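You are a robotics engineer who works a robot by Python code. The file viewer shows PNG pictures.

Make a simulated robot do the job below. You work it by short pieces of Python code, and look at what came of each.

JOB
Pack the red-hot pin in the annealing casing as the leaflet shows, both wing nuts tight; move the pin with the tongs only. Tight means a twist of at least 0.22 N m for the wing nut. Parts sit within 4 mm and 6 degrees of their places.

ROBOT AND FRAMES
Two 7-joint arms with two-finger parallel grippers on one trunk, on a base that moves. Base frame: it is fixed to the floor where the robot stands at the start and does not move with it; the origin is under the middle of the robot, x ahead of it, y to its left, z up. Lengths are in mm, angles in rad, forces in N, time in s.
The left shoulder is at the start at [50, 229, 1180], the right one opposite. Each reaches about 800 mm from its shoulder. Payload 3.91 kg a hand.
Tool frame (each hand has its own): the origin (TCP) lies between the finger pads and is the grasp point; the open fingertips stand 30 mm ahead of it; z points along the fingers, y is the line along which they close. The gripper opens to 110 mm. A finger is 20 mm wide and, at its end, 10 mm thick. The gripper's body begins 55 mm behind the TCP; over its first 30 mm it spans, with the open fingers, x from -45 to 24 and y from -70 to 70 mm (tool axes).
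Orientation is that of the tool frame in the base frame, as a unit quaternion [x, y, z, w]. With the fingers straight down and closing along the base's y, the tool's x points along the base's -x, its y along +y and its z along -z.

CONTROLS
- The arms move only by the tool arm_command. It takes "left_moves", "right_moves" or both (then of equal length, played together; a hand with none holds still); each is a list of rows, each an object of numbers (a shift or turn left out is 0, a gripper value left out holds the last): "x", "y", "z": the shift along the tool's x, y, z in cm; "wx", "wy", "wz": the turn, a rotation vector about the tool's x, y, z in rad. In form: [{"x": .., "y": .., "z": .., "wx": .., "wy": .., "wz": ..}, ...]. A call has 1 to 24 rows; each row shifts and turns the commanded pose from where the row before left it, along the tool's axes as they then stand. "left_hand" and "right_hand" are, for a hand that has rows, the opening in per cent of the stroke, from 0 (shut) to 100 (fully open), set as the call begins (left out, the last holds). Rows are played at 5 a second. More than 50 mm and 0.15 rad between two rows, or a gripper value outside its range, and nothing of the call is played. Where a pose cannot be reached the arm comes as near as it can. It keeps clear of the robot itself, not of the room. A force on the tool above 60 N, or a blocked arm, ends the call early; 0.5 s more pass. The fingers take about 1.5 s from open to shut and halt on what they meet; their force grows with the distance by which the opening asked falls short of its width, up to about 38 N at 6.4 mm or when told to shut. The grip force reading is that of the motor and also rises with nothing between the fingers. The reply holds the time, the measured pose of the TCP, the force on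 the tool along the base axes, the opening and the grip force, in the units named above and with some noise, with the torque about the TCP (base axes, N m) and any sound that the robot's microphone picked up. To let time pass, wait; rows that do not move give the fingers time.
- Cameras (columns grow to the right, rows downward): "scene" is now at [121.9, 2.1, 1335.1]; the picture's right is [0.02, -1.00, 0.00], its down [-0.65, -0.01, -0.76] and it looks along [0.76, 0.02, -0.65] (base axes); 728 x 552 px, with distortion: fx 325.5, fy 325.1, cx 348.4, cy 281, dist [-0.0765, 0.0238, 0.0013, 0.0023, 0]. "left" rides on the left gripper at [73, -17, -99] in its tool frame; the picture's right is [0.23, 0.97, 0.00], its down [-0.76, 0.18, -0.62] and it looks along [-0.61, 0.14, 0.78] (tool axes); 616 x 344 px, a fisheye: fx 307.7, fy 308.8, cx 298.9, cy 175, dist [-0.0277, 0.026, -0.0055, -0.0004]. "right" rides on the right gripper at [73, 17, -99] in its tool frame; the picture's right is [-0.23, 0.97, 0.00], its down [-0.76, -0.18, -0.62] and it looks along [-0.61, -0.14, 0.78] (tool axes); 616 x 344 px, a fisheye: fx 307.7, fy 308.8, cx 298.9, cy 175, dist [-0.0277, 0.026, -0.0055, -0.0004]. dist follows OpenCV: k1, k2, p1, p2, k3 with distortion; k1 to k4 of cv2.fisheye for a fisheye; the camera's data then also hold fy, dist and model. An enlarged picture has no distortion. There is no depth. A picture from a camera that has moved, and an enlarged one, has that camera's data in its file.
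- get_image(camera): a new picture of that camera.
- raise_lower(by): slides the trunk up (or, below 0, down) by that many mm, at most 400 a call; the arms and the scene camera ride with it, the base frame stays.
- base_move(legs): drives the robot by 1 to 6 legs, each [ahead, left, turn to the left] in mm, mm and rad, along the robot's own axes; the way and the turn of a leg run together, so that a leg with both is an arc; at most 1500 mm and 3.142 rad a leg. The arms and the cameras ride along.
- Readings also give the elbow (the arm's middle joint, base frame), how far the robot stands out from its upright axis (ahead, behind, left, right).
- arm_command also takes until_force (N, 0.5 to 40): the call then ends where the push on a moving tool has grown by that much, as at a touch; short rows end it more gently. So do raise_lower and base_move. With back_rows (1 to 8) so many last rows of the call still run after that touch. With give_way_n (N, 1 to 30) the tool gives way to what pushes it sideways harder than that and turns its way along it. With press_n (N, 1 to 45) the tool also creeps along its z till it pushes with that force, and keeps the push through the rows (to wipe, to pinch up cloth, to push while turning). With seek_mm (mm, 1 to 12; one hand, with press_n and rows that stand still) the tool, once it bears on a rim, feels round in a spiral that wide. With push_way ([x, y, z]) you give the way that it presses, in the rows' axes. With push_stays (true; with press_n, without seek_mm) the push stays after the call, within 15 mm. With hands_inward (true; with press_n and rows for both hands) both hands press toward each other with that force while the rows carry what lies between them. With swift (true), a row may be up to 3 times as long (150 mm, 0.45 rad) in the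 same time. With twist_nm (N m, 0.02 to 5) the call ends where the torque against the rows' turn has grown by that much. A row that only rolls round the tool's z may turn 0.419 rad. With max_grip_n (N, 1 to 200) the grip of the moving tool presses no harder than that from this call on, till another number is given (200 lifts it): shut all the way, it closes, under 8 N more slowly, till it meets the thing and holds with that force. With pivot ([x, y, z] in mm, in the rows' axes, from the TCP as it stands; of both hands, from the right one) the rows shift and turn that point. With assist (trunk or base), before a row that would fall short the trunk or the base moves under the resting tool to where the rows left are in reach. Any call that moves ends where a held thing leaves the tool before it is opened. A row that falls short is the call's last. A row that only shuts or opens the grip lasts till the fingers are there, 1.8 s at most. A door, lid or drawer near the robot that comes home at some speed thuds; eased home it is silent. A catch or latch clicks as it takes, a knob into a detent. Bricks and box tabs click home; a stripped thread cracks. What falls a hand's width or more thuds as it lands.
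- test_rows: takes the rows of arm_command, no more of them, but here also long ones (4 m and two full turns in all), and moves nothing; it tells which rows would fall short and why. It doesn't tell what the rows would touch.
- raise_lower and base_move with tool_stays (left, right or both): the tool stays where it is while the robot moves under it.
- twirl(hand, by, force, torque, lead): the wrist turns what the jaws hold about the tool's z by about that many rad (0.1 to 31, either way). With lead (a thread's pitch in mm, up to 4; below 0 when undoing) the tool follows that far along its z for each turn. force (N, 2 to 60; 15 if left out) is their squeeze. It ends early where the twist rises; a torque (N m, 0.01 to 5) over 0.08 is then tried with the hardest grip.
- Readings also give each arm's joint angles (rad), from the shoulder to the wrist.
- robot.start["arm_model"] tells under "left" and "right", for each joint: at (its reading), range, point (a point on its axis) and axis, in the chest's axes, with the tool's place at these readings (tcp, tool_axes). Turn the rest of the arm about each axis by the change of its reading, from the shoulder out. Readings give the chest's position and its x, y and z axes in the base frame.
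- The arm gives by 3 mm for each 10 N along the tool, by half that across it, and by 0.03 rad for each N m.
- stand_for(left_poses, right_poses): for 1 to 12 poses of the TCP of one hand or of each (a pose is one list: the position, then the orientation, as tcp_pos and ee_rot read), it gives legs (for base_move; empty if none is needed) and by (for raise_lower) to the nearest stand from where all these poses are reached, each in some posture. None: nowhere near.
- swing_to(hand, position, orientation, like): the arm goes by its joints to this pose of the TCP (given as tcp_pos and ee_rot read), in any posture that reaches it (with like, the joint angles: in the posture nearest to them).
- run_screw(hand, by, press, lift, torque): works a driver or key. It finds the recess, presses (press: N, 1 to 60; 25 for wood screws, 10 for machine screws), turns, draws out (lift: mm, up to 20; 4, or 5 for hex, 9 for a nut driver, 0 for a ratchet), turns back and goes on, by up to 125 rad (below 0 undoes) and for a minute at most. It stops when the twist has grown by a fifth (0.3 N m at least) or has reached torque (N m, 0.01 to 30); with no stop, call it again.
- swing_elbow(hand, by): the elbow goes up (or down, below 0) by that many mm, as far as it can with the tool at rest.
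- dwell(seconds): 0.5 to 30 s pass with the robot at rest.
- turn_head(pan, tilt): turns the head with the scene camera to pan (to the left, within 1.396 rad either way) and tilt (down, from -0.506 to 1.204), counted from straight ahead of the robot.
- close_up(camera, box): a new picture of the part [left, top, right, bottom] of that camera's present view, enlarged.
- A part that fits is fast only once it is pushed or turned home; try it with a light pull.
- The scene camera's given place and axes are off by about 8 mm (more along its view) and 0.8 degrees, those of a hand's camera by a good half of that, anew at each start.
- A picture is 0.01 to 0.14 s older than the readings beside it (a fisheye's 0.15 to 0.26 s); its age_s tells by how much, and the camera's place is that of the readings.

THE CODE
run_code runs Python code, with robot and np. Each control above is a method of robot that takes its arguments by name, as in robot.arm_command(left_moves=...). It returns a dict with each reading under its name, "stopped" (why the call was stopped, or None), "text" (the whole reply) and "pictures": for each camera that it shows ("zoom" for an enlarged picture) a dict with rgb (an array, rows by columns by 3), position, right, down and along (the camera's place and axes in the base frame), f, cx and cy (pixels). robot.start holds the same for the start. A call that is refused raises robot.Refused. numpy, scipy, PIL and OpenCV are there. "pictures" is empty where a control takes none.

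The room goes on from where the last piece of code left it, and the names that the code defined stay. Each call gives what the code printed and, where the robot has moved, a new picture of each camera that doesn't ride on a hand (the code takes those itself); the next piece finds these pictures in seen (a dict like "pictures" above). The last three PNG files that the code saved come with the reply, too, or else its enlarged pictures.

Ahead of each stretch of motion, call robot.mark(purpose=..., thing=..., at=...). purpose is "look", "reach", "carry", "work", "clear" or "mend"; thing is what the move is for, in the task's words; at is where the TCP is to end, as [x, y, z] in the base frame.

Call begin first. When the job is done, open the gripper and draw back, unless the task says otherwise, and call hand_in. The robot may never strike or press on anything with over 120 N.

Request:
begin()

```text
The code runs in /workdir/runs/start0.
time_s: 0.0
left_tcp_pos: [315.0, 157.8, 1212.7]
left_ee_rot: [-0.002, 1.0, -0.001, 0.0]
left_wrist_force: [-0.2, 0.0, -0.2]
left_wrist_torque: [-0.02, 0.02, 0.01]
left_finger_gap: 109.8
left_gripper_force: 0.1
left_joint angles: [2.049, 0.775, -1.314, 2.04, -0.967, 1.904, -1.723]
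left_elbow: [254.6, 434.4, 1292.5]
right_tcp_pos: [366.7, -196.5, 1151.0]
right_ee_rot: [0.0, 1.0, 0.001, 0.0]
right_wrist_force: [-0.8, -0.1, -0.7]
right_wrist_torque: [-0.02, -0.02, 0.0]
right_finger_gap: 110.2
right_gripper_force: 0.2
right_joint angles: [1.656, 0.84, -1.108, 2.026, -1.265, 2.011, -1.873]
right_elbow: [268.4, -447.2, 1210.3]
trunk travel left (down, up): [-400.0, 103.0]
robot x, y, heading: [0.1, -0.9, -0.0]
stands out: [412.0, 295.0, 497.0, 516.0]
chest position: [-0.5, 1.0, 1180.7]
chest axes: [[1.0, 0.0, 0.0], [0.0, 1.0, 0.0], [0.0, 0.0, 1.0]]
head pan, tilt: [0.023, 0.707]
at 0 s; pictures: scene
```

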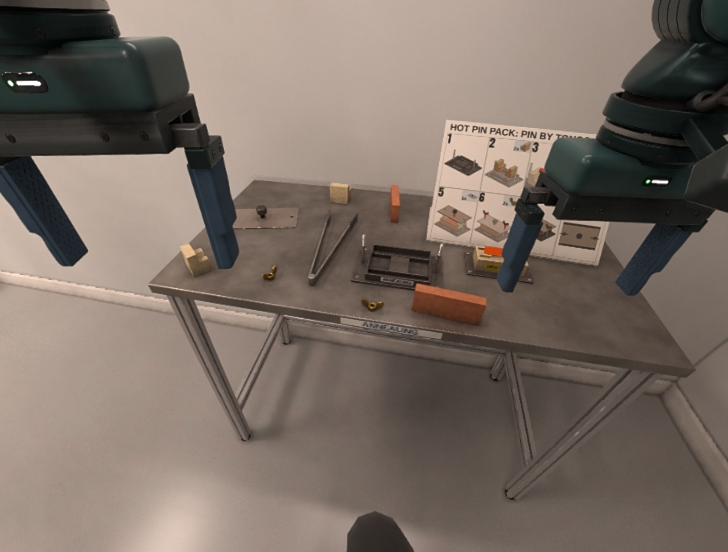

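```python
from PIL import Image
import pickle
def save(p,name):
    Image.fromarray(np.asarray(p['rgb']).astype(np.uint8)).save(name)
print(robot.start.keys())
for k,v in robot.start['pictures'].items():
    print(k,{a:b for a,b in v.items() if a!='rgb'})
print(robot.start['arm_model'])
r=robot.close_up(camera='scene',box=[420,110,620,270])
save(r['pictures']['zoom'],'leaf.png')
print({a:b for a,b in r['pictures']['zoom'].items() if a!='rgb'}, r['pictures']['zoom']['rgb'].shape)
r=robot.close_up(camera='scene',box=[330,220,550,340])
save(r['pictures']['zoom'],'z2.png')
r=robot.close_up(camera='scene',box=[160,170,420,330])
save(r['pictures']['zoom'],'z3.png')
```

```text
dict_keys(['stopped', 'text', 'time_s', 'left_tcp_pos', 'left_ee_rot', 'left_wrist_force', 'left_wrist_torque', 'left_finger_gap', 'left_gripper_force', 'left_joint angles', 'left_elbow', 'right_tcp_pos', 'right_ee_rot', 'right_wrist_force', 'right_wrist_torque', 'right_finger_gap', 'right_gripper_force', 'right_joint angles', 'right_elbow', 'trunk travel left (down, up)', 'robot x, y, heading', 'stands out', 'chest position', 'chest axes', 'head pan, tilt', 'pictures', 'arm_model'])
scene {'position': array([ 121.9,    2.1, 1335.1]), 'right': array([ 0.0228, -0.9997,  0.    ]), 'down': array([-0.6489, -0.0148, -0.7607]), 'along': array([ 0.7605,  0.0174, -0.6491]), 'f': 325.5, 'cx': 348.4, 'cy': 281.0, 'fy': 325.1, 'dist': array([-0.0765,  0.0238,  0.0013,  0.0023,  0.    ]), 'model': 'radial', 'age_s': 0.031}
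right {'position': array([ 293.2, -179.6, 1249.9]), 'right': array([ 2.289e-01,  9.735e-01, -6.000e-04]), 'down': array([ 0.7616, -0.1787,  0.6229]), 'along': array([ 0.6063, -0.143 , -0.7823]), 'f': 307.7, 'cx': 298.9, 'cy': 175.0, 'fy': 308.8, 'dist': array([-0.0277,  0.026 , -0.0055, -0.0004]), 'model': 'fisheye', 'age_s': 0.24}
left {'position': array([ 242.9,  141.8, 1310.3]), 'right': array([-0.2297,  0.9733, -0.0037]), 'down': array([0.7601, 0.1817, 0.6239]), 'along': array([ 0.6079,  0.1405, -0.7815]), 'f': 307.7, 'cx': 298.9, 'cy': 175.0, 'fy': 308.8, 'dist': array([-0.0277,  0.026 , -0.0055, -0.0004]), 'model': 'fisheye', 'age_s': 0.172}
{'left': {'at': [2.04884, 0.77458, -1.31423, 2.04046, -0.96726, 1.90485, -1.72212], 'range': [[-1.15192, 2.96706], [-0.40143, 2.56563], [-2.56563, 2.56563], [0.03491, 2.51327], [-2.86234, 2.86234], [-2.00713, 2.00713], [-3.00197, 3.00197]], 'point': [[50.0, 164.6, 0.0], [50.0, 229.0, 0.0], [109.0, 294.0, 30.6], [256.4, 432.0, 112.7], [286.0, 348.6, 155.0], [315.4, 158.3, 222.3], [315.4, 158.2, 167.3]], 'axis': [[0.0, -1.0, 0.0], [-0.4601, 0.0, 0.8879], [-0.6346, -0.6994, -0.3289], [0.6026, -0.1813, -0.7772], [-0.1443, 0.933, -0.3296], [0.9882, 0.1529, 0.0003], [-0.0005, 0.0017, 1.0]], 'slides': [False, False, False, False, False, False, False], 'tcp': [315.5, 158.0, 32.3], 'tool_axes': [[-1.0, -0.0021, -0.0005], [-0.0021, 1.0, -0.0017], [0.0005, -0.0017, -1.0]]}, 'right': {'at': [1.65562, 0.83985, -1.10741, 2.02598, -1.26519, 2.00992, -1.87274], 'range': [[-1.15192, 2.96706], [-0.40143, 2.56563], [-2.56563, 2.56563], [0.03491, 2.51327], [-2.86234, 2.86234], [-2.00713, 2.00713], [-3.00197, 3.00197]], 'point': [[50.0, -164.6, 0.0], [50.0, -229.0, 0.0], [111.9, -298.2, 5.3], [268.7, -447.9, 27.5], [312.1, -373.1, 73.8], [367.1, -196.9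, 160.7], [367.1, -196.9, 105.7]], 'axis': [[0.0, -1.0, 0.0], [0.0846, 0.0, -0.9964], [0.6651, -0.7446, 0.0565], [-0.4073, -0.2983, 0.8632], [0.2698, 0.8637, 0.4258], [-0.9546, 0.2977, 0.0009], [-0.0007, 0.0009, -1.0]], 'slides': [False, False, False, False, False, False, False], 'tcp': [367.0, -196.7, -29.3], 'tool_axes': [[-1.0, 0.0003, 0.0007], [0.0003, 1.0, 0.0009], [-0.0007, 0.0009, -1.0]]}}
{'position': array([ 121.9,    2.1, 1335.1]), 'right': array([ 0.0228, -0.9997,  0.    ]), 'down': array([-0.6489, -0.0148, -0.7607]), 'along': array([ 0.7605,  0.0174, -0.6491]), 'f': 1051.1, 'cx': -213.4, 'cy': 584.8, 'age_s': 0.031} (549, 728, 3)
at 0 s; pictures: leaf.png, z2.png, z3.png
```

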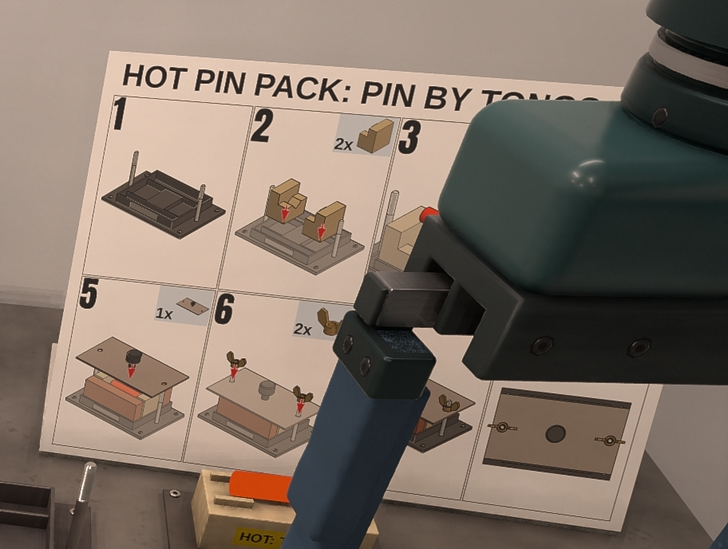

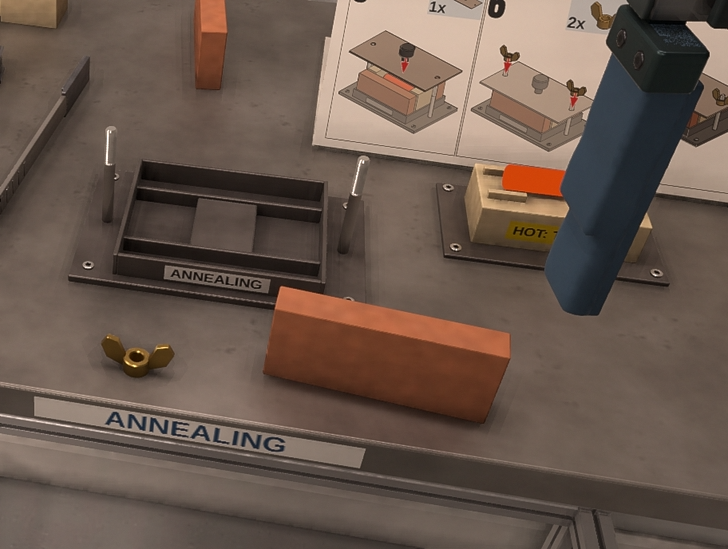

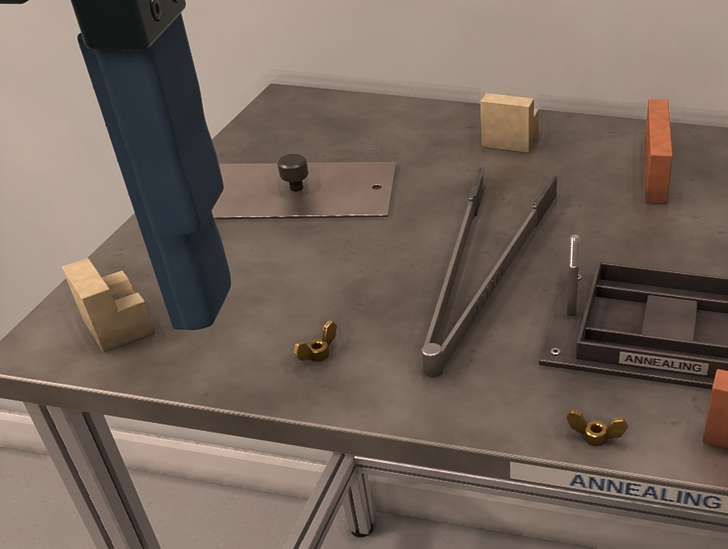

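```python
rl=robot.get_image(camera='left'); rr=robot.get_image(camera='right')
save(rl['pictures']['left'],'l.png'); save(rr['pictures']['right'],'r.png')
print(rl['text'])
```

```text
taken
at 0 s; pictures: l.png, r.png
```

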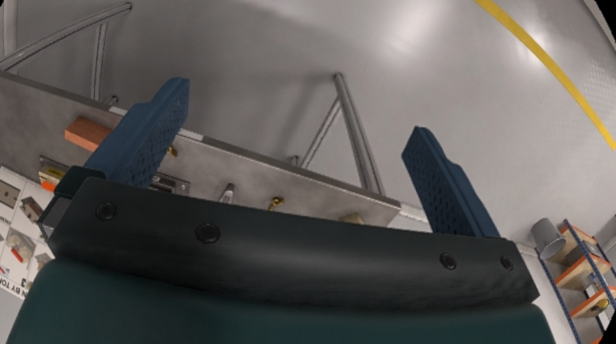

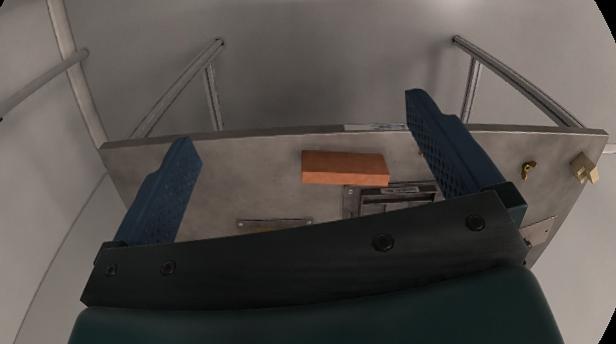

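```python
r=robot.close_up(camera='left',box=[0,160,100,320])
Image.fromarray(r['pictures']['zoom']['rgb']).rotate(180).save('a.png')
r=robot.close_up(camera='scene',box=[435,125,555,215])
save(r['pictures']['zoom'],'b.png')
r=robot.close_up(camera='scene',box=[425,180,545,270])
save(r['pictures']['zoom'],'c.png')
```

```text
at 0 s; pictures: a.png, b.png, c.png
```

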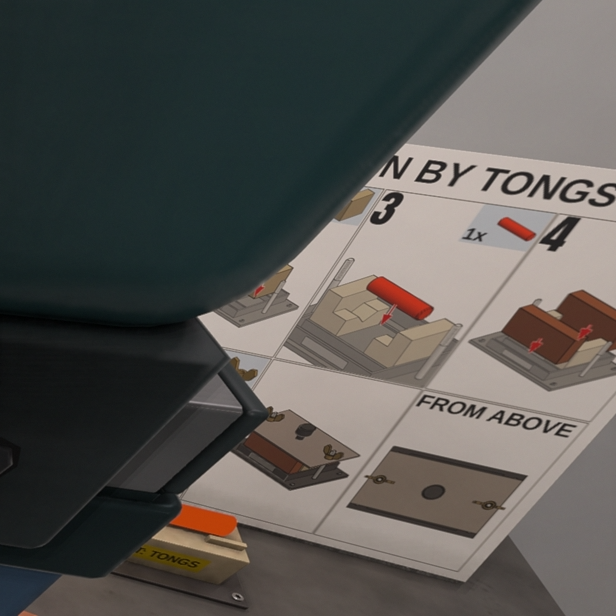

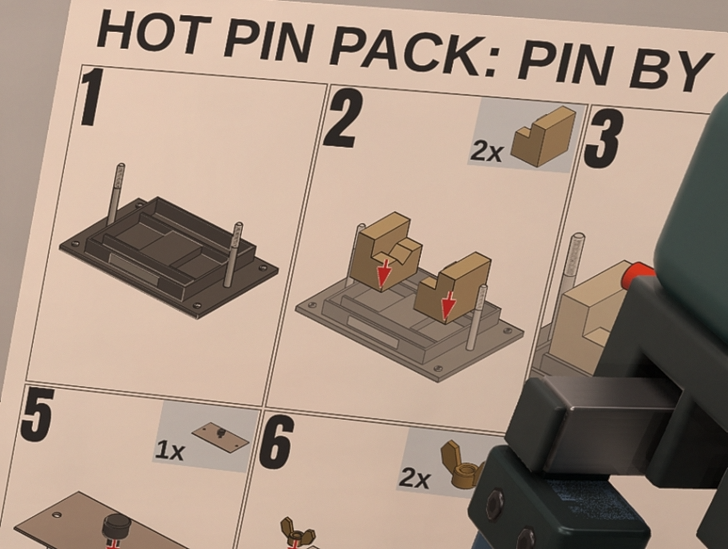

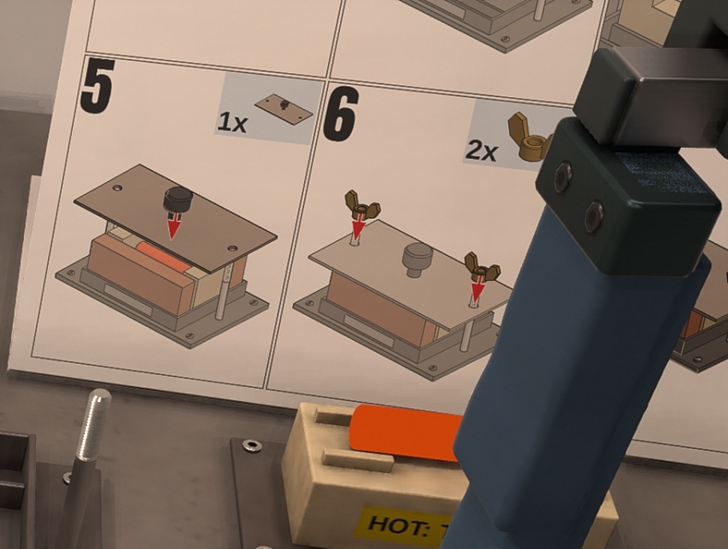

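```python
import cv2
from scipy.spatial.transform import Rotation as Rot
np.set_printoptions(precision=2,suppress=True,linewidth=150)
def camR(p): return np.stack([p['right'],p['down'],p['along']],1)
def ray(p,u,v):
    K=np.array([[p['f'],0,p['cx']],[0,p.get('fy',p['f']),p['cy']],[0,0,1.]])
    pt=np.array([[[u,v]]],float)
    m=p.get('model')
    if m=='fisheye': x,y=cv2.fisheye.undistortPoints(pt,K,np.array(p['dist'],float))[0,0]
    elif m=='radial': x,y=cv2.undistortPoints(pt,K,np.array(p['dist'],float))[0,0]
    else: x,y=(u-p['cx'])/p['f'],(v-p['cy'])/p['f']
    d=camR(p)@np.array([x,y,1.]); return np.array(p['position'],float),d/np.linalg.norm(d)
def proj(p,P):
    P=np.atleast_2d(np.array(P,float)); c=(P-p['position'])@camR(p)
    K=np.array([[p['f'],0,p['cx']],[0,p.get('fy',p['f']),p['cy']],[0,0,1.]])
    m=p.get('model')
    if m=='fisheye': return cv2.fisheye.projectPoints(c[None],np.zeros(3),np.zeros(3),K,np.array(p['dist'],float))[0][0]
    if m=='radial': return cv2.projectPoints(c,np.zeros(3),np.zeros(3),K,np.array(p['dist'],float))[0][:,0]
    return c[:,:2]/c[:,2:]*p['f']+[p['cx'],p['cy']]
def onz(p,u,v,z):
    o,d=ray(p,u,v); return o+d*(z-o[2])/d[2]
def tri(*obs):
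    A=np.zeros((3,3));b=np.zeros(3);rs=[ray(*o) for o in obs]
    for o,d in rs:
        M=np.eye(3)-np.outer(d,d);A+=M;b+=M@o
    P=np.linalg.solve(A,b)
    return P,[round(float(np.linalg.norm(np.cross(P-o,d))),2) for o,d in rs]
Z={}
def zoom(name,cam,box):
    p=robot.close_up(camera=cam,box=box)['pictures']['zoom']; Z[name]=p; save(p,name+'.png'); return p
zoom('s_base','scene',[345,220,465,310])
zoom('r_base','right',[290,130,450,230])
zoom('s_brick','scene',[400,260,520,350])
```

```text
at 0 s; pictures: s_base.png, r_base.png, s_brick.png
```

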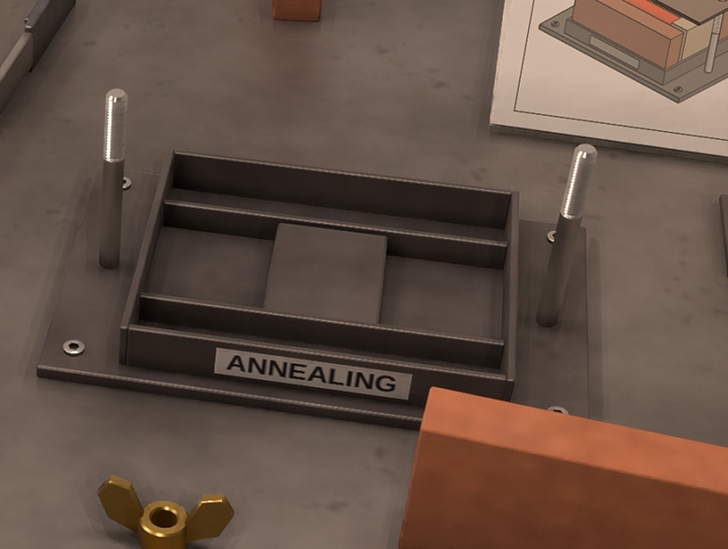

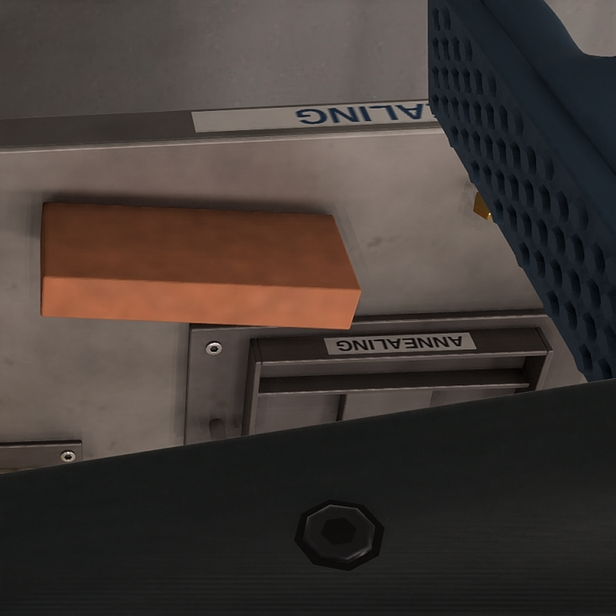

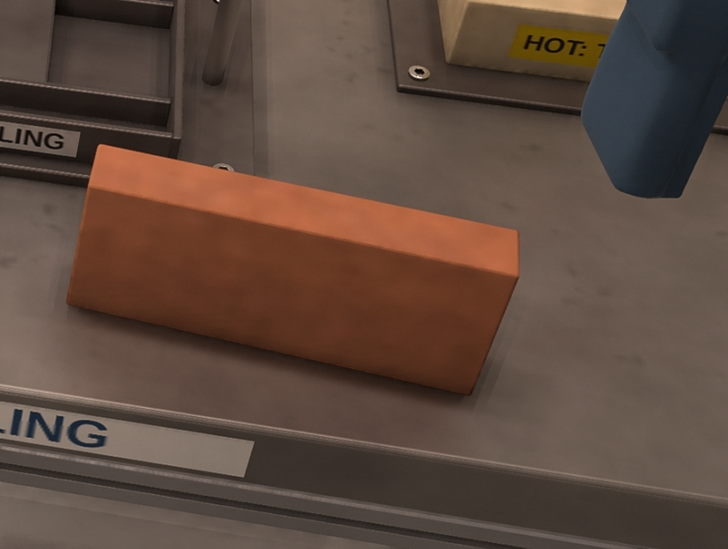

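```python
sb,rb,sk=Z['s_base'],Z['r_base'],Z['s_brick']
for n,a,b in [('brick bot near left',(sk,67,303),(rb,333,214)),('brick bot near right',(sk,470,395),(rb,43,202)),
 ('top near left',(sk,89,187),(rb,361,289)),('top near right',(sk,518,277),(rb,41,276)),('top far left',(sk,99,145),(rb,351,329)),('top far right',(sk,519,231),(rb,42,316)),
 ('screw nr',(sk,224,169),(rb,213,348)),('hot screw',(sk,419,73),(rb,67,456)),('label corner',(sk,245,477),(rb,191,112)),('label corner2',(sk,254,441),(rb,195,132)),
 ('label c',(sb,217,348),(rb,475,349))]:
    print(n,*tri(a,b))
```

```text
brick bot near left [ 578.82 -113.22  869.87] [1.01, 1.01]
brick bot near right [ 537.24 -233.2   876.7 ] [1.4, 1.4]
top near left [ 578.43 -113.63  922.45] [1.34, 1.34]
top near right [ 535.31 -233.43  930.26] [0.64, 0.64]
top far left [ 596.35 -118.9   924.76] [1.31, 1.31]
top far right [ 549.91 -236.54  935.64] [0.86, 0.86]
screw nr [ 631.6  -173.26  883.93] [1.48, 1.48]
hot screw [ 678.98 -252.05  891.01] [1.18, 1.18]
label corner [ 526.68 -165.95  847.02] [1.1, 1.1]
label corner2 [ 527.   -166.    863.79] [0.66, 0.66]
label c [659.38 -56.61 885.83] [2.67, 2.67]
at 0 s; pictures: none, as the robot has not moved
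```

```python
zoom('s_blkA','scene',[165,225,235,290])
zoom('s_blkB','scene',[315,170,415,240])
zoom('s_tongs','scene',[270,200,390,290])
```

```text
at 0 s; pictures: s_blkA.png, s_blkB.png, s_tongs.png
```

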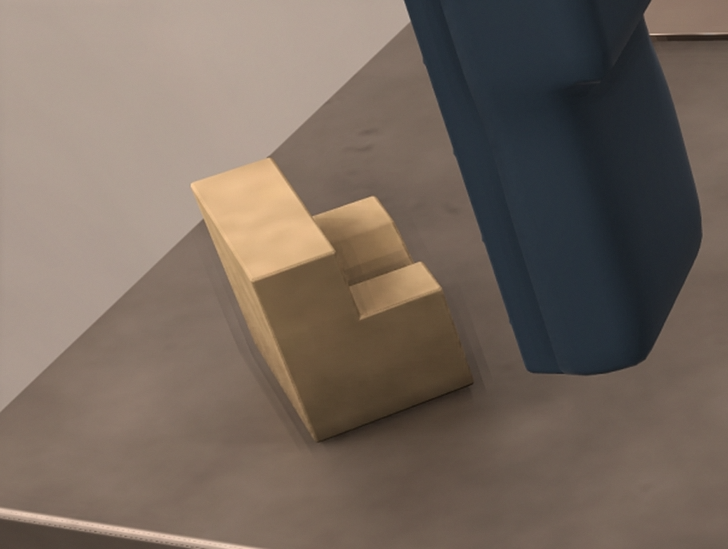

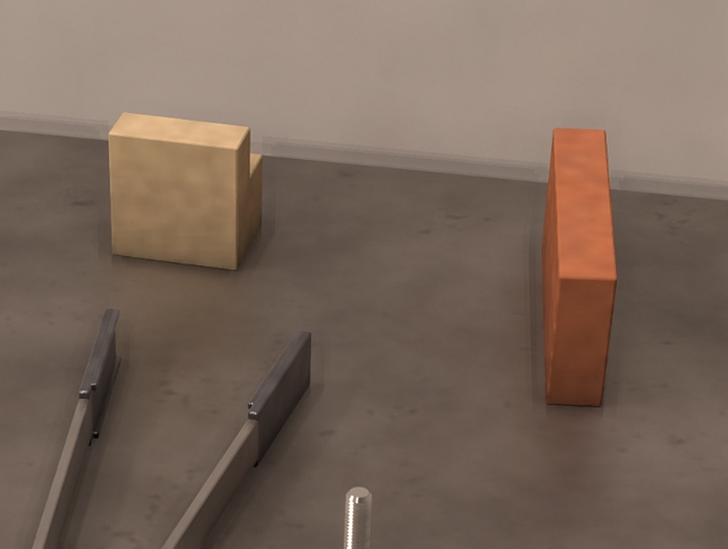

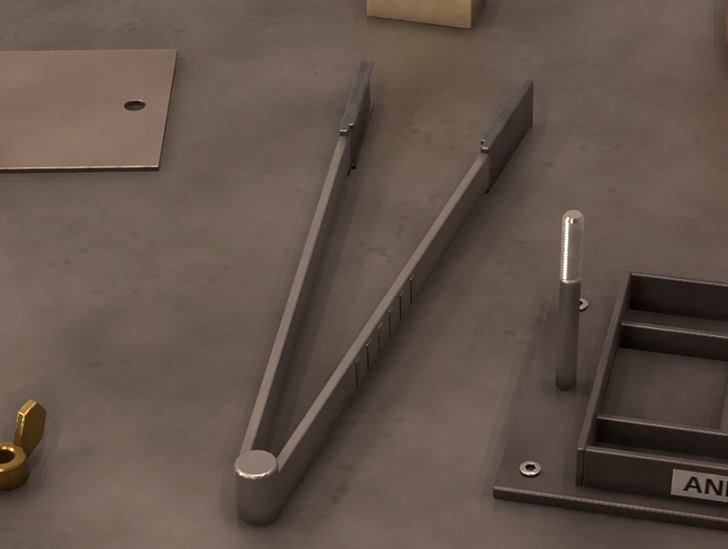

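```python
zoom('s_lid','scene',[215,190,315,290])
zoom('s_pin','scene',[455,230,545,295])
zoom('s_leaf2','scene',[480,135,540,195])
```

```text
at 0 s; pictures: s_lid.png, s_pin.png, s_leaf2.png
```

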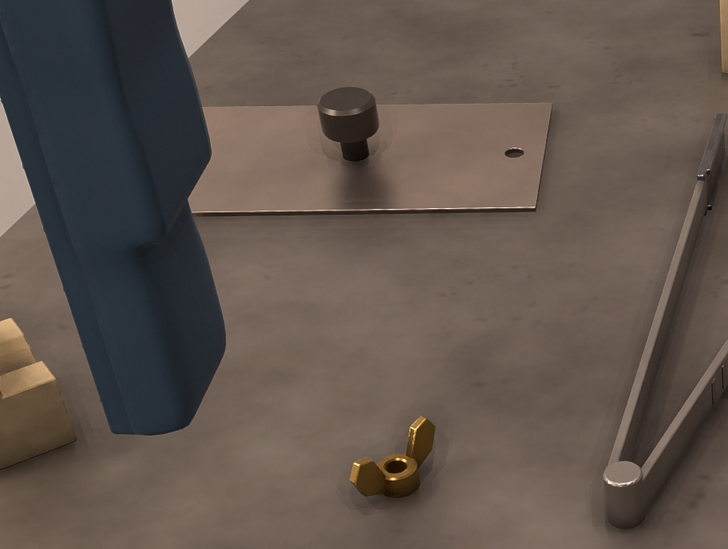

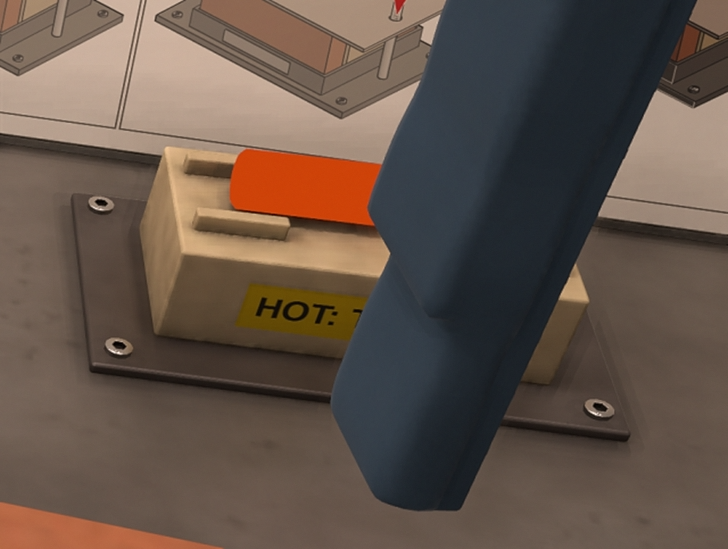

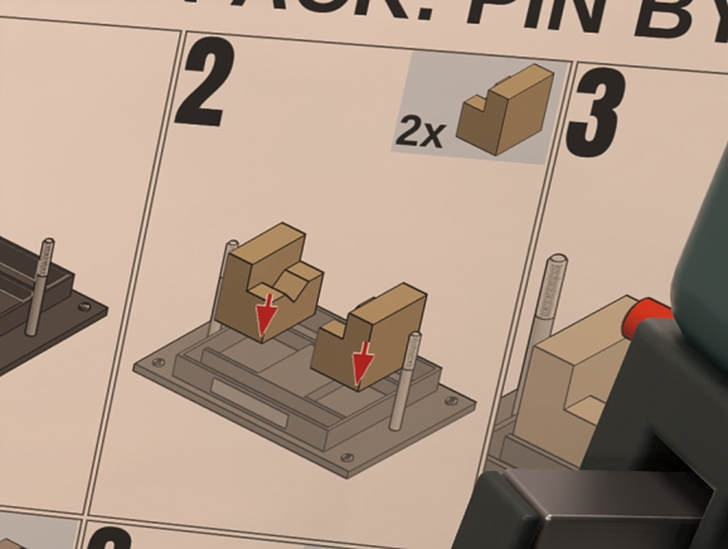

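```python
zt=872
def P(n,p,u,v,z): 
    q=onz(Z[p],u,v,z); print(f'{n:22s}',q); return q
def height(p,ub,vb,ut,vt,z0):
    b=onz(Z[p],ub,vb,z0); o,d=ray(Z[p],ut,vt)
    t=((b-o)[:2]@d[:2])/(d[:2]@d[:2]); q=o+t*d; return q[2]-z0, np.linalg.norm((q-b)[:2])
print('blkA h',height('s_blkA',316,440,254,281,zt),height('s_blkA',472,383,441,290,zt))
a=P('A bot back-near','s_blkA',316,440,zt);b=P('A bot front-near','s_blkA',472,383,zt)
hA=height('s_blkA',316,440,254,281,zt)[0]
for u,v in[(254,281),(334,252),(269,157),(191,184)]:P('A top','s_blkA',u,v,zt+hA)
print('blkB h',height('s_blkB',113,253,109,134,zt),height('s_blkB',236,269,237,150,zt))
P('B bot','s_blkB',113,253,zt);P('B bot','s_blkB',236,269,zt)
for u,v in[(109,134),(237,150),(250,127),(124,113)]:P('B top','s_blkB',u,v,zt+hA)
print('brick2 h',height('s_blkB',547,403,559,278,zt),height('s_blkB',602,405,616,279,zt))
print('brick1 h',height('s_brick',67,303,89,187,zt),height('s_brick',470,395,518,277,zt))
for u,v in[(559,278),(616,279),(605,130),(554,128)]:P('brick2 top','s_blkB',u,v,zt+55)
for u,v in[(89,187),(518,277),(519,231),(99,145)]:P('brick1 top','s_brick',u,v,zt+55)
P('base corner','s_base',37,377,zt)
print('base t',height('s_base',37,377,37,367,zt))
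print('stud',height('s_base',108,263,116,92,zt+5),height('s_base',547,321,586,148,zt+5))
P('stud L','s_base',108,263,zt+5);P('stud R','s_base',547,321,zt+5)
print('wall',height('s_base',120,362,122,327,zt+5))
for u,v in[(122,327),(515,378),(519,193),(169,151),(142,296),(503,343),(506,243),(166,203)]:P('wall top','s_base',u,v,zt+5+16)
P('tong hinge','s_tongs',259,510,zt); print(height('s_tongs',259,510,256,464,zt))
P('tong tip R','s_tongs',533,122,zt); print(height('s_tongs',533,122,533,81,zt))
P('tong tip R','s_tongs',530,81,zt+22);P('tong tip L','s_tongs',367,62,zt+22);P('jaw R','s_tongs',484,150,zt+22);P('jaw L','s_tongs',344,133,zt+22)
P('ribs','s_tongs',355,360,zt+18);P('ribs','s_tongs',411,278,zt+18)
P('lid','s_lid',535,210,zt);P('lid','s_lid',552,103,zt+2);P('lid hole','s_lid',514,152,zt+2);P('knob','s_lid',355,154,zt+2);print(height('s_lid',355,154,346,100,zt+2))
P('nut1','s_lid',397,465,zt+11);P('nut2','s_base',163,516,zt+11)
print('rest h',height('s_pin',155,333,181,255,zt+4))
P('rest','s_pin',155,333,zt+4);P('rest','s_pin',550,383,zt+4)
S0=robot.start['pictures']['scene'];Z['S0']=S0
for u,v in[(150,285),(694,370),(254,179)]:P('table','S0',u,v,zt)
for u,v in[(427,240),(598,265)]:P('leaflet','S0',u,v,zt)
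print(height('S0',427,240,446,120,zt))
```

```text
blkA h (np.float64(53.13225401226953), np.float64(0.6567976393906221)) (np.float64(31.973313850583963), np.float64(0.4385790028151246))
A bot back-near        [670.89 365.62 872.  ]
A bot front-near       [696.48 331.93 872.  ]
A top                  [671.25 365.07 925.13]
A top                  [684.41 349.35 925.13]
A top                  [728.18 384.4  925.13]
A top                  [714.72 400.24 925.13]
blkB h (np.float64(53.38215829119736), np.float64(0.2861547848309308)) (np.float64(53.042773809230766), np.float64(0.5245855592972287))
B bot                  [1041.27   79.05  872.  ]
B bot                  [1027.85   26.12  872.  ]
B top                  [1041.85   78.81  925.13]
B top                  [1027.67   25.59  925.13]
B top                  [1050.03   20.75  925.13]
B top                  [1062.76   73.91  925.13]
brick2 h (np.float64(52.95681944546482), np.float64(0.01638540589593159)) (np.float64(53.31968000237555), np.float64(0.09043207735791203))
brick1 h (np.float64(52.57981042079973), np.float64(0.384748665168031)) (np.float64(53.25304697333172), np.float64(0.5229523348670929))
brick2 top             [915.86 -96.47 927.  ]
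brick2 top             [ 915.55 -117.49  927.  ]
brick2 top             [1046.21 -125.74  927.  ]
brick2 top             [1047.69 -104.87  927.  ]
brick1 top             [ 575.25 -112.14  927.  ]
brick1 top             [ 537.85 -235.44  927.  ]
brick1 top             [ 558.03 -241.81  927.  ]
brick1 top             [ 595.64 -118.07  927.  ]
base corner            [662.04   8.49 872.  ]
base t (np.float64(4.773299011456402), np.float64(0.025824113426444986))
stud (np.float64(77.40802197596327), np.float64(0.6413630364672693)) (np.float64(77.17074737374378), np.float64(0.042010233799293695))
stud L                 [724.49 -17.89 877.  ]
stud R                 [ 692.58 -180.99  877.  ]
wall (np.float64(16.40052588185972), np.float64(0.17490993921799416))
wall top               [665.75 -21.79 893.  ]
wall top               [ 640.79 -157.76  893.  ]
wall top               [ 752.19 -178.12  893.  ]
wall top               [778.23 -42.52 893.  ]
wall top               [683.85 -29.39 893.  ]
wall top               [ 659.84 -156.73  893.  ]
wall top               [ 719.34 -167.63  893.  ]
wall top               [742.35 -40.11 893.  ]
tong hinge             [653.73  93.01 872.  ]
(np.float64(21.50499042552724), np.float64(0.49242461865443377))
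tong tip R             [933.9   -5.66 872.  ]
(np.float64(21.427382317104843), np.float64(0.3980510516880369))
tong tip R             [932.82  -3.87 894.  ]
tong tip L             [949.31  72.54 894.  ]
jaw R                  [870.54  16.11 894.  ]
jaw L                  [883.75  78.45 894.  ]
ribs                   [720.93  62.28 890.  ]
ribs                   [776.68  43.62 890.  ]
lid                    [887.63 164.14 872.  ]
lid                    [997.51 170.67 874.  ]
lid hole               [942.68 183.2  874.  ]
knob                   [938.64 266.97 874.  ]
(np.float64(31.31144322350974), np.float64(0.7388821926258845))
nut1                   [669.77 187.35 883.  ]
nut2                   [580.1  -34.14 883.  ]
rest h (np.float64(28.509389509808216), np.float64(0.19245466041469697))
rest                   [ 706.88 -273.14  876.  ]
rest                   [ 686.29 -379.85  876.  ]
table                  [641.23 456.49 872.  ]
table                  [ 441.8 -587.8  872. ]
table                  [1216.7   363.48  872.  ]
leaflet                [ 832.79 -184.87  872.  ]
leaflet                [ 738.9  -586.61  872.  ]
(np.float64(292.52466328082073), np.float64(4.507719167204544))
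at 0 s; pictures: none, as the robot has not moved
```

```python
from scipy.optimize import least_squares
AM=robot.start['arm_model']
def fk(h,q,full=False):
    m=AM[h];R=np.eye(3);t=np.zeros(3);pts=[]
    for i in range(7):
        a=np.array(m['axis'][i]);a=a/np.linalg.norm(a);p=np.array(m['point'][i])
        pts.append(R@p+t)
        Ri=Rot.from_rotvec(a*(q[i]-m['at'][i])).as_matrix()
        t=t+R@(p-Ri@p);R=R@Ri
    T=R@np.array(m['tcp'])+t;Rt=R@np.array(m['tool_axes']).T
    return (T,Rt,pts) if full else (T,Rt)
def Rz(d): return Rot.from_euler('z',d,degrees=True).as_matrix()
def Ry(d): return Rot.from_euler('y',d,degrees=True).as_matrix()
def Rx(d): return Rot.from_euler('x',d,degrees=True).as_matrix()
RD=np.diag([-1.,1,-1])
def ori(psi,lean=0): # psi: heading of -tool x ; lean: fingers lean toward heading psi
    return Rz(psi)@Ry(-lean)@RD
def quat(R): return list(Rot.from_matrix(R).as_quat())
def pose(p,R): return [float(x) for x in list(p)+quat(R)]
print(ori(0,30))
for name,L,Rr in [
 ('B down',[pose([1040,51,925],ori(-13.5))],None),
 ('B down 166',[pose([1040,51,925],ori(166.5))],None),
 ('all left',[pose([1040,51,925],ori(-13.5)),pose([700,370,925],ori(127)),pose([718,-50,930],ori(79)),pose([699,-149,930],ori(79)),pose([939,267,925],ori(90))],None),
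 ('both',[pose([1040,51,925],ori(-13.5)),pose([700,370,925],ori(127)),pose([718,-50,930],ori(79)),pose([699,-149,930],ori(79)),pose([939,267,925],ori(90))],[pose([566,-177,935],ori(-107)),pose([981,-111,935],ori(-4)),pose([580,-34,905],ori(-90))]),
 ]:
    try:
        kw={'left_poses':L}
        if Rr: kw['right_poses']=Rr
        r=robot.stand_for(**kw); print(name,r['text'] if r else r)
    except robot.Refused as e: print(name,e)
for z in (0,200,300,400,800): print(z,onz(S0,378,512,z))
```

```text
[[-0.87  0.    0.5 ]
 [ 0.    1.    0.  ]
 [-0.5   0.   -0.87]]
B down legs: [[375.0, 150.0, 0.0], [0.0, 0.0, -1.047]]
by: 0.0
B down 166 legs: [[375.0, 150.0, 0.0], [0.0, 0.0, -1.047]]
by: 0.0
all left legs: [[375.0, -75.0, 0.0], [0.0, 0.0, -0.524]]
by: 0.0
both legs: None
by: None
0 [438.86 -93.14   0.  ]
200 [391.38 -78.87 200.  ]
300 [367.64 -71.74 300.  ]
400 [343.9 -64.6 400. ]
800 [248.94 -36.07 800.  ]
at 0 s; pictures: scene
```

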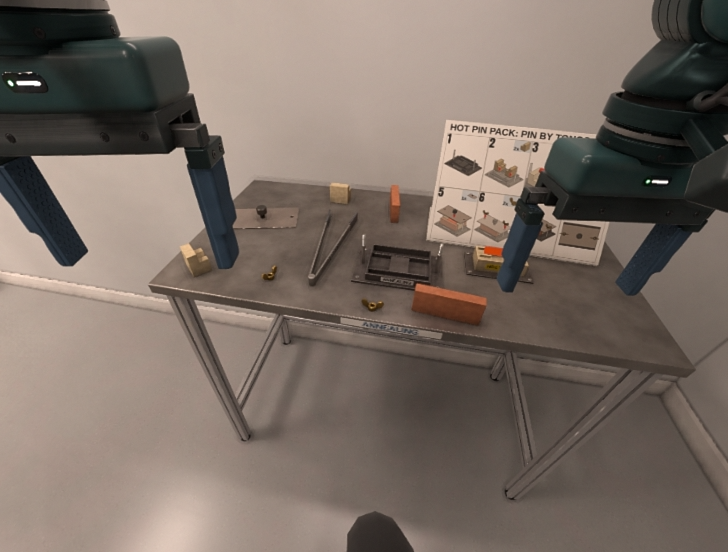

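```python
TH=-11.0; C0=np.array([708.5,-99.5,0])
def W(u,v,z): return C0+Rz(TH)@np.array([u,v,0])+[0,0,z]
def UV(p): 
    q=Rz(-TH)@(np.array(p,float)-C0); return q
rng=np.random.default_rng(0)
def ik(h,p,R,q0=None,tries=4):
    lo,hi=np.array(AM[h]['range']).T; mid=(lo+hi)/2
    best=None
    for k in range(tries):
        s=np.array(AM[h]['at']) if q0 is None else np.array(q0)
        s=s.copy()
        if k==1: s[6]=0
        if k==2: s[6]=2
        if k>2: s=s+rng.normal(size=7)*0.5
        s=np.clip(s,lo+.02,hi-.02)
        def f(q):
            T,Rt=fk(h,q)
            m=np.minimum(q-lo,hi-q)
            return np.r_[(T-p),200*Rot.from_matrix(Rt@R.T).as_rotvec(),3*np.maximum(0,0.5-m)]
        r=least_squares(f,s,bounds=(lo,hi),max_nfev=60)
        e=np.linalg.norm(r.fun[:6]); m=np.minimum(r.x-lo,hi-r.x).min()
        if best is None or r.cost<best[3]: best=(r.x,e,m,r.cost)
        if e<.5 and m>.25: break
    return best[:3]
def inchest(p,R,st):
    u,v,hd,zc=st; B=W(u,v,zc);Rb=Rz(hd)
    return Rb.T@(p-B),Rb.T@R
keys={'left':[('A',np.array([700,370,925.]),ori(127)),('A->L',W(0,45,930),ori(79)),('A->R',W(0,-45,930),ori(259)),
 ('B',np.array([1045,50,925.]),ori(-13.5)),('B lean',np.array([1045,50,925.]),ori(166.5,-25)),('B->R',W(0,-45,930),ori(79)),('B->L',W(0,45,930),ori(79,-25)),
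 ('tongs',W(-15,173,900),ori(-11.5,40)),('pin',W(50,-225,1095),ori(79,-50)),('pinP',W(0,0,1100),ori(79,-50)),
 ('lid',np.array([939,267,910.]),ori(93)),('lidP',W(0,0,965),ori(79)),('nut1',np.array([670,187,905.]),ori(120)),('studL',W(0,83,985),ori(120))],
 'right':[('br1',W(-125,-103,940),ori(-107)),('br1P',W(-42,0,945),ori(-101)),('br2',W(270,41,940),ori(-184,-25)),('br2P',W(42,0,945),ori(-101,-25)),('nut2',W(-139,40,905),ori(-100)),('studR',W(0,-83,985),ori(-120)),
 ('tongs',W(-15,173,900),ori(-11.5,40)),('pin',W(50,-225,1095),ori(-101,-50)),('pinP',W(0,0,1100),ori(-101,-50))]}
for st in [(-400,80,-11,1180),(-370,60,-20,1180),(-370,60,-11,1250)]:
    print(st)
    for h in keys:
        for n,p,R in keys[h]:
            q,e,m=ik(h,*inchest(p,R,st),tries=3); print('  ',h,n,round(e,1),round(m,2),q)
```

```text
(-400, 80, -11, 1180)
   left A 0.0 0.27 [ 1.75  1.62 -1.99  2.24 -1.73  1.39 -0.09]
   left A->L 0.0 0.56 [ 1.51  0.16 -1.69  1.65 -1.64  1.45 -0.07]
   left A->R 0.0 0.04 [ 1.88 -0.26 -2.13  1.35 -1.08  1.06  2.96]
   left B 37.2 0.04 [ 1.47 -0.08 -1.64  0.13 -1.54  1.34 -2.97]
   left B lean 0.0 0.59 [ 1.44  0.19 -1.6   0.72 -1.85  1.06  0.56]
   left B->R 0.0 0.28 [ 1.44 -0.12 -1.61  1.35 -1.69  1.52 -0.09]
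   left B->L 0.0 0.68 [ 1.5   0.41 -1.73  1.83 -1.62  0.97 -0.16]
   left tongs 0.0 0.21 [ 1.51  0.52 -2.07  2.3   0.5  -1.48  2.01]
   left pin 0.0 0.11 [ 1.66 -0.29 -1.57  0.97 -1.14  0.78 -0.45]
   left pinP 0.0 0.62 [ 1.58  0.49 -1.44  1.89 -1.36  0.83 -0.21]
   left lid 0.0 0.55 [ 1.37  0.79 -1.49  1.23 -1.68  1.46 -0.88]
   left lidP 0.0 0.43 [ 1.55  0.03 -1.63  1.53 -1.59  1.51 -0.07]
   left nut1 0.0 0.17 [ 1.53  0.99 -1.88  2.35 -1.83  1.35  0.54]
   left studL 0.0 0.64 [ 1.76  0.27 -1.79  1.77 -1.43  1.37  0.61]
   right br1 0.0 0.03 [ 1.51  1.   -1.73  2.48 -1.76  1.47  0.03]
   right br1P 0.0 0.44 [ 1.51  0.56 -1.66  2.07 -1.68  1.49 -0.05]
   right br2 0.0 0.49 [ 1.45  0.09 -1.57  0.84 -1.93  1.13  0.7 ]
   right br2P 0.0 0.68 [ 1.23  0.71 -1.35  1.83 -1.61  1.25 -0.51]
   right nut2 0.0 0.25 [ 1.43  0.38 -1.78  2.26 -1.84  1.46  0.32]
   right studR 0.0 0.48 [ 1.67  0.8  -1.71  2.03 -1.54  1.48 -0.01]
   right tongs 0.0 0.29 [ 1.47 -0.11 -1.93  1.8  -2.39  1.58 -1.07]
   right pin 0.0 0.52 [ 1.26  1.24 -1.06  1.58 -0.84  1.49 -1.21]
   right pinP 0.0 0.47 [ 1.17  0.88 -0.93  2.04 -1.25  1.19 -0.51]
(-370, 60, -20, 1180)
   left A 0.0 0.15 [ 1.61  2.07 -1.87  2.36 -1.77  1.4  -0.26]
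   left A->L 0.0 0.54 [ 1.48  0.43 -1.67  1.96 -1.7   1.47  0.13]
   left A->R 0.0 0.01 [ 1.6   0.12 -1.79  1.69 -1.57  1.36 -2.99]
   left B 0.0 0.24 [ 1.47  0.34 -1.6   0.61 -1.57  1.46 -2.76]
   left B lean 0.0 0.87 [ 1.4   0.65 -1.56  1.26 -1.99  1.13  0.82]
   left B->R 0.0 0.54 [ 1.5   0.14 -1.69  1.69 -1.65  1.45  0.15]
   left B->L 0.0 0.39 [ 1.61  0.67 -1.88  2.12 -1.73  0.87  0.06]
   left tongs 1.4 0.0 [ 1.42  0.74 -2.11  2.51  0.36 -1.65  2.09]
   left pin 0.0 0.43 [ 1.67  0.03 -1.57  1.4  -1.43  0.72 -0.06]
   left pinP 0.0 0.33 [ 1.39  0.75 -1.22  2.18 -1.55  0.96  0.  ]
   left lid 0.0 0.62 [ 1.4   1.18 -1.59  1.54 -1.63  1.39 -0.8 ]
   left lidP 0.0 0.53 [ 1.58  0.29 -1.66  1.85 -1.58  1.48  0.15]
   left nut1 12.2 0.0 [ 1.65  1.31 -2.09  2.51 -1.88  1.31  0.54]
   left studL 0.0 0.44 [ 1.7   0.56 -1.73  2.07 -1.52  1.44  0.8 ]
   right br1 0.0 0.07 [ 1.58  0.72 -1.8   2.44 -1.74  1.42  0.11]
   right br1P 0.0 0.5 [ 1.5   0.32 -1.65  2.01 -1.68  1.51 -0.04]
   right br2 0.0 0.23 [ 1.44 -0.18 -1.57  0.69 -1.93  1.13  0.66]
   right br2P 0.0 0.73 [ 1.26  0.48 -1.39  1.78 -1.64  1.27 -0.48]
   right nut2 0.0 0.33 [ 1.54  0.12 -1.86  2.18 -1.77  1.35  0.35]
   right studR 0.0 0.5 [ 1.63  0.56 -1.65  1.98 -1.55  1.51  0.02]
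   right tongs 0.0 0.09 [ 1.38 -0.31 -1.9   1.7  -2.44  1.6  -1.15]
   right pin 0.0 0.55 [ 1.35  1.05 -1.15  1.6  -0.87  1.45 -1.16]
   right pinP 0.0 0.5 [ 1.28  0.67 -1.08  2.01 -1.28  1.15 -0.47]
(-370, 60, -11, 1250)
   left A 0.0 0.31 [ 1.31  1.66 -1.84  2.21 -1.89  1.14 -0.12]
   left A->L 0.0 0.6 [ 1.33  0.23 -1.72  1.74 -1.84  1.41 -0.01]
   left A->R 0.0 0.09 [ 0.88 -0.1  -1.23  1.46 -2.33  1.82  2.91]
   left B 21.8 0.01 [ 1.36 -0.06 -1.67  0.13 -1.52  1.28 -2.99]
   left B lean 0.0 0.71 [ 1.32  0.31 -1.63  0.89 -1.95  0.96  0.68]
   left B->R 0.0 0.35 [ 1.22 -0.05 -1.61  1.46 -1.91  1.51 -0.04]
   left B->L 0.0 0.62 [ 1.43  0.45 -1.9   1.89 -1.79  0.81 -0.08]
   left tongs 0.0 0.26 [ 1.2   0.61 -2.06  2.26  0.19 -1.51  1.95]
   left pin 0.0 0.22 [ 1.48 -0.18 -1.57  1.22 -1.46  0.7  -0.26]
   left pinP 0.0 0.47 [ 1.42  0.58 -1.5   2.05 -1.57  0.75 -0.16]
   left lid 0.0 0.71 [ 1.26  0.86 -1.56  1.28 -1.71  1.3  -0.88]
   left lidP 0.0 0.5 [ 1.34  0.1  -1.63  1.66 -1.8   1.51  0.01]
   left nut1 0.0 0.18 [ 1.42  1.02 -2.07  2.34 -2.09  1.2   0.58]
   left studL 0.0 0.5 [ 1.4   0.37 -1.63  1.9  -1.76  1.51  0.69]
   right br1 0.0 0.04 [ 1.29  0.89 -1.85  2.47 -2.08  1.42  0.18]
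   right br1P 0.0 0.44 [ 1.28  0.5  -1.67  2.07 -1.91  1.49  0.04]
   right br2 0.0 0.49 [ 1.31  0.09 -1.57  0.91 -2.09  1.08  0.83]
   right br2P 0.0 0.65 [ 1.13  0.68 -1.45  1.87 -1.77  1.11 -0.44]
   right nut2 0.0 0.33 [ 1.17  0.3  -1.84  2.18 -2.1   1.49  0.36]
   right studR 0.0 0.42 [ 1.38  0.76 -1.62  2.09 -1.78  1.48  0.1 ]
   right tongs 0.0 0.27 [ 1.08 -0.13 -1.87  1.67  0.41 -1.67  1.94]
   right pin 0.0 0.73 [ 1.13  1.34 -1.16  1.75 -0.84  1.28 -1.31]
   right pinP 0.0 0.35 [ 1.06  0.92 -1.08  2.16 -1.4   1.   -0.5 ]
at 0 s; pictures: none, as the robot has not moved
```

```python
import time,itertools
def fastfk_setup(h):
    m=AM[h];A=np.array(m['axis']);A/=np.linalg.norm(A,axis=1)[:,None]
    Ks=np.array([[[0,-a[2],a[1]],[a[2],0,-a[0]],[-a[1],a[0],0]] for a in A])
    return A,np.array(m['point']),Ks,Ks@Ks,np.array(m['at']),np.array(m['tcp']),np.array(m['tool_axes']).T,np.array(m['range']).T
FS={h:fastfk_setup(h) for h in AM}
def fkj(h,q):
    A,Pp,Ks,K2,at,tcp,ta,_=FS[h];d=q-at
    Rs=np.eye(3)+np.sin(d)[:,None,None]*Ks+(1-np.cos(d))[:,None,None]*K2
    R=np.eye(3);t=np.zeros(3);ax=np.zeros((7,3));pt=np.zeros((7,3))
    for i in range(7):
        ax[i]=R@A[i];pt[i]=R@Pp[i]+t
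        t=t+R@(Pp[i]-Rs[i]@Pp[i]);R=R@Rs[i]
    T=R@tcp+t
    return T,R@ta,np.vstack([np.cross(ax,T-pt).T,200*ax.T]),pt
def ik2(h,p,R,q0):
    lo,hi=FS[h][7];q=np.array(q0,float)
    for it in range(40):
        T,Rt,J,_=fkj(h,q)
        e=np.r_[p-T,200*Rot.from_matrix(R@Rt.T).as_rotvec()]
        g=np.maximum(0,0.6-(q-lo))-np.maximum(0,0.6-(hi-q))
        Jp=J.T@np.linalg.inv(J@J.T+25*np.eye(6))
        dq=Jp@e+(np.eye(7)-Jp@J)@g*(0.5 if it<34 else 0)
        q=np.clip(q+dq*min(1,0.4/np.abs(dq).max()),lo,hi)
    T,Rt,J,_=fkj(h,q);e=np.linalg.norm(np.r_[p-T,200*Rot.from_matrix(R@Rt.T).as_rotvec()])
    return q,e,np.minimum(q-lo,hi-q).min()
def KEY(lb):
  return [('left','A',np.array([700,370,922.]),ori(127),0),('left','B',np.array([1045,50,922.]),ori(-13.5,lb),-2.6),('left','B->R',W(0,-45,927),ori(79,lb),0),
 ('left','nut1',np.array([670,187,905.]),ori(120),0),('right','br1',W(-125,-103,937),ori(-107),0),('right','br2',W(270,41,937),ori(-184,-25),0.7),('right','nut2',W(-139,40,905),ori(-100),0),
 ('right','tongs',W(-15,173,900),ori(-11.5,40),-1.1),('left','tongs',W(-15,173,900),ori(-11.5,40),-1.1),('left','pin',W(50,-225,1095),ori(79,-50),0)]
res=[];t0=time.time()
for u,v,hd,zc in itertools.product([-400,-375],[60,100,140],[-11,-17],[1180,1260]):
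    ms=[]
    for h,n,p,R,j7 in KEY(15):
        q,e,m=ik2(h,*inchest(p,R,(u,v,hd,zc)),[1.5,.5,-1.7,1.6,-1.7 if n!='tongs' else -2.4,1.4,j7]); ms.append(m if e<1 else -e/100)
    print((u,v,hd,zc),np.array(ms))
print(time.time()-t0,[k[1] for k in KEY(0)])
```

```text
(-400, 60, -11, 1180) [0.31 0.02 0.14 0.16 0.05 0.43 0.3  0.21 0.18 0.18]
(-400, 60, -11, 1260) [ 0.41 -0.21  0.13  0.29  0.15  0.35  0.42  0.2  -0.05  0.18]
(-400, 60, -17, 1180) [0.25 0.32 0.27 0.08 0.13 0.16 0.37 0.13 0.11 0.34]
(-400, 60, -17, 1260) [ 0.36  0.21  0.26  0.22  0.23 -0.18  0.49  0.12 -0.15  0.34]
(-400, 100, -11, 1180) [ 0.24 -0.07 -0.02  0.18  0.02  0.55  0.2   0.32  0.25  0.02]
(-400, 100, -11, 1260) [ 0.34 -0.27 -0.14  0.31  0.13  0.48  0.33  0.3   0.07  0.02]
(-400, 100, -17, 1180) [0.17 0.35 0.14 0.1  0.11 0.33 0.28 0.24 0.18 0.19]
(-400, 100, -17, 1260) [0.28 0.19 0.12 0.23 0.21 0.21 0.4  0.23 0.05 0.19]
(-400, 140, -11, 1180) [ 0.18 -0.18 -0.83  0.22  0.02  0.66  0.12  0.43  0.34 -1.06]
(-400, 140, -11, 1260) [ 0.29 -0.37 -1.08  0.34  0.12  0.6   0.26  0.28  0.18 -1.08]
(-400, 140, -17, 1180) [ 0.11  0.34 -0.08  0.13  0.1   0.45  0.2   0.35  0.26  0.01]
(-400, 140, -17, 1260) [ 0.22 -0.08 -0.26  0.27  0.2   0.37  0.33  0.26  0.16  0.01]
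(-375, 60, -11, 1180) [ 0.24  0.33  0.15  0.08 -0.13  0.51  0.24  0.18  0.11  0.21]
(-375, 60, -11, 1260) [ 0.34  0.23  0.14  0.21  0.08  0.46  0.36  0.17 -0.11  0.21]
(-375, 60, -17, 1180) [ 0.18  0.46  0.27 -0.01  0.05  0.31  0.31  0.11  0.04  0.35]
(-375, 60, -17, 1260) [ 0.29  0.41  0.26  0.14  0.15  0.23  0.43  0.1  -0.18  0.36]
(-375, 100, -11, 1180) [ 0.16  0.36  0.01  0.1  -0.25  0.63  0.14  0.28  0.19  0.06]
(-375, 100, -11, 1260) [0.27 0.21 0.   0.23 0.05 0.58 0.27 0.28 0.07 0.06]
(-375, 100, -17, 1180) [0.1  0.5  0.14 0.01 0.02 0.44 0.21 0.21 0.12 0.21]
(-375, 100, -17, 1260) [0.22 0.45 0.13 0.16 0.13 0.38 0.34 0.21 0.05 0.21]
(-375, 140, -11, 1180) [ 0.1   0.35 -0.68  0.14 -0.27  0.74  0.05  0.39  0.28 -0.73]
(-375, 140, -11, 1260) [ 0.21 -0.08 -0.87  0.27  0.05  0.69  0.19  0.28  0.17 -0.75]
(-375, 140, -17, 1180) [0.03 0.53 0.   0.06 0.01 0.55 0.13 0.32 0.21 0.05]
(-375, 140, -17, 1260) [ 0.15  0.46 -0.11  0.19  0.12  0.49  0.26  0.26  0.18  0.05]
7.016052722930908 ['A', 'B', 'B->R', 'nut1', 'br1', 'br2', 'nut2', 'tongs', 'tongs', 'pin']
at 0 s; pictures: none, as the robot has not moved
```

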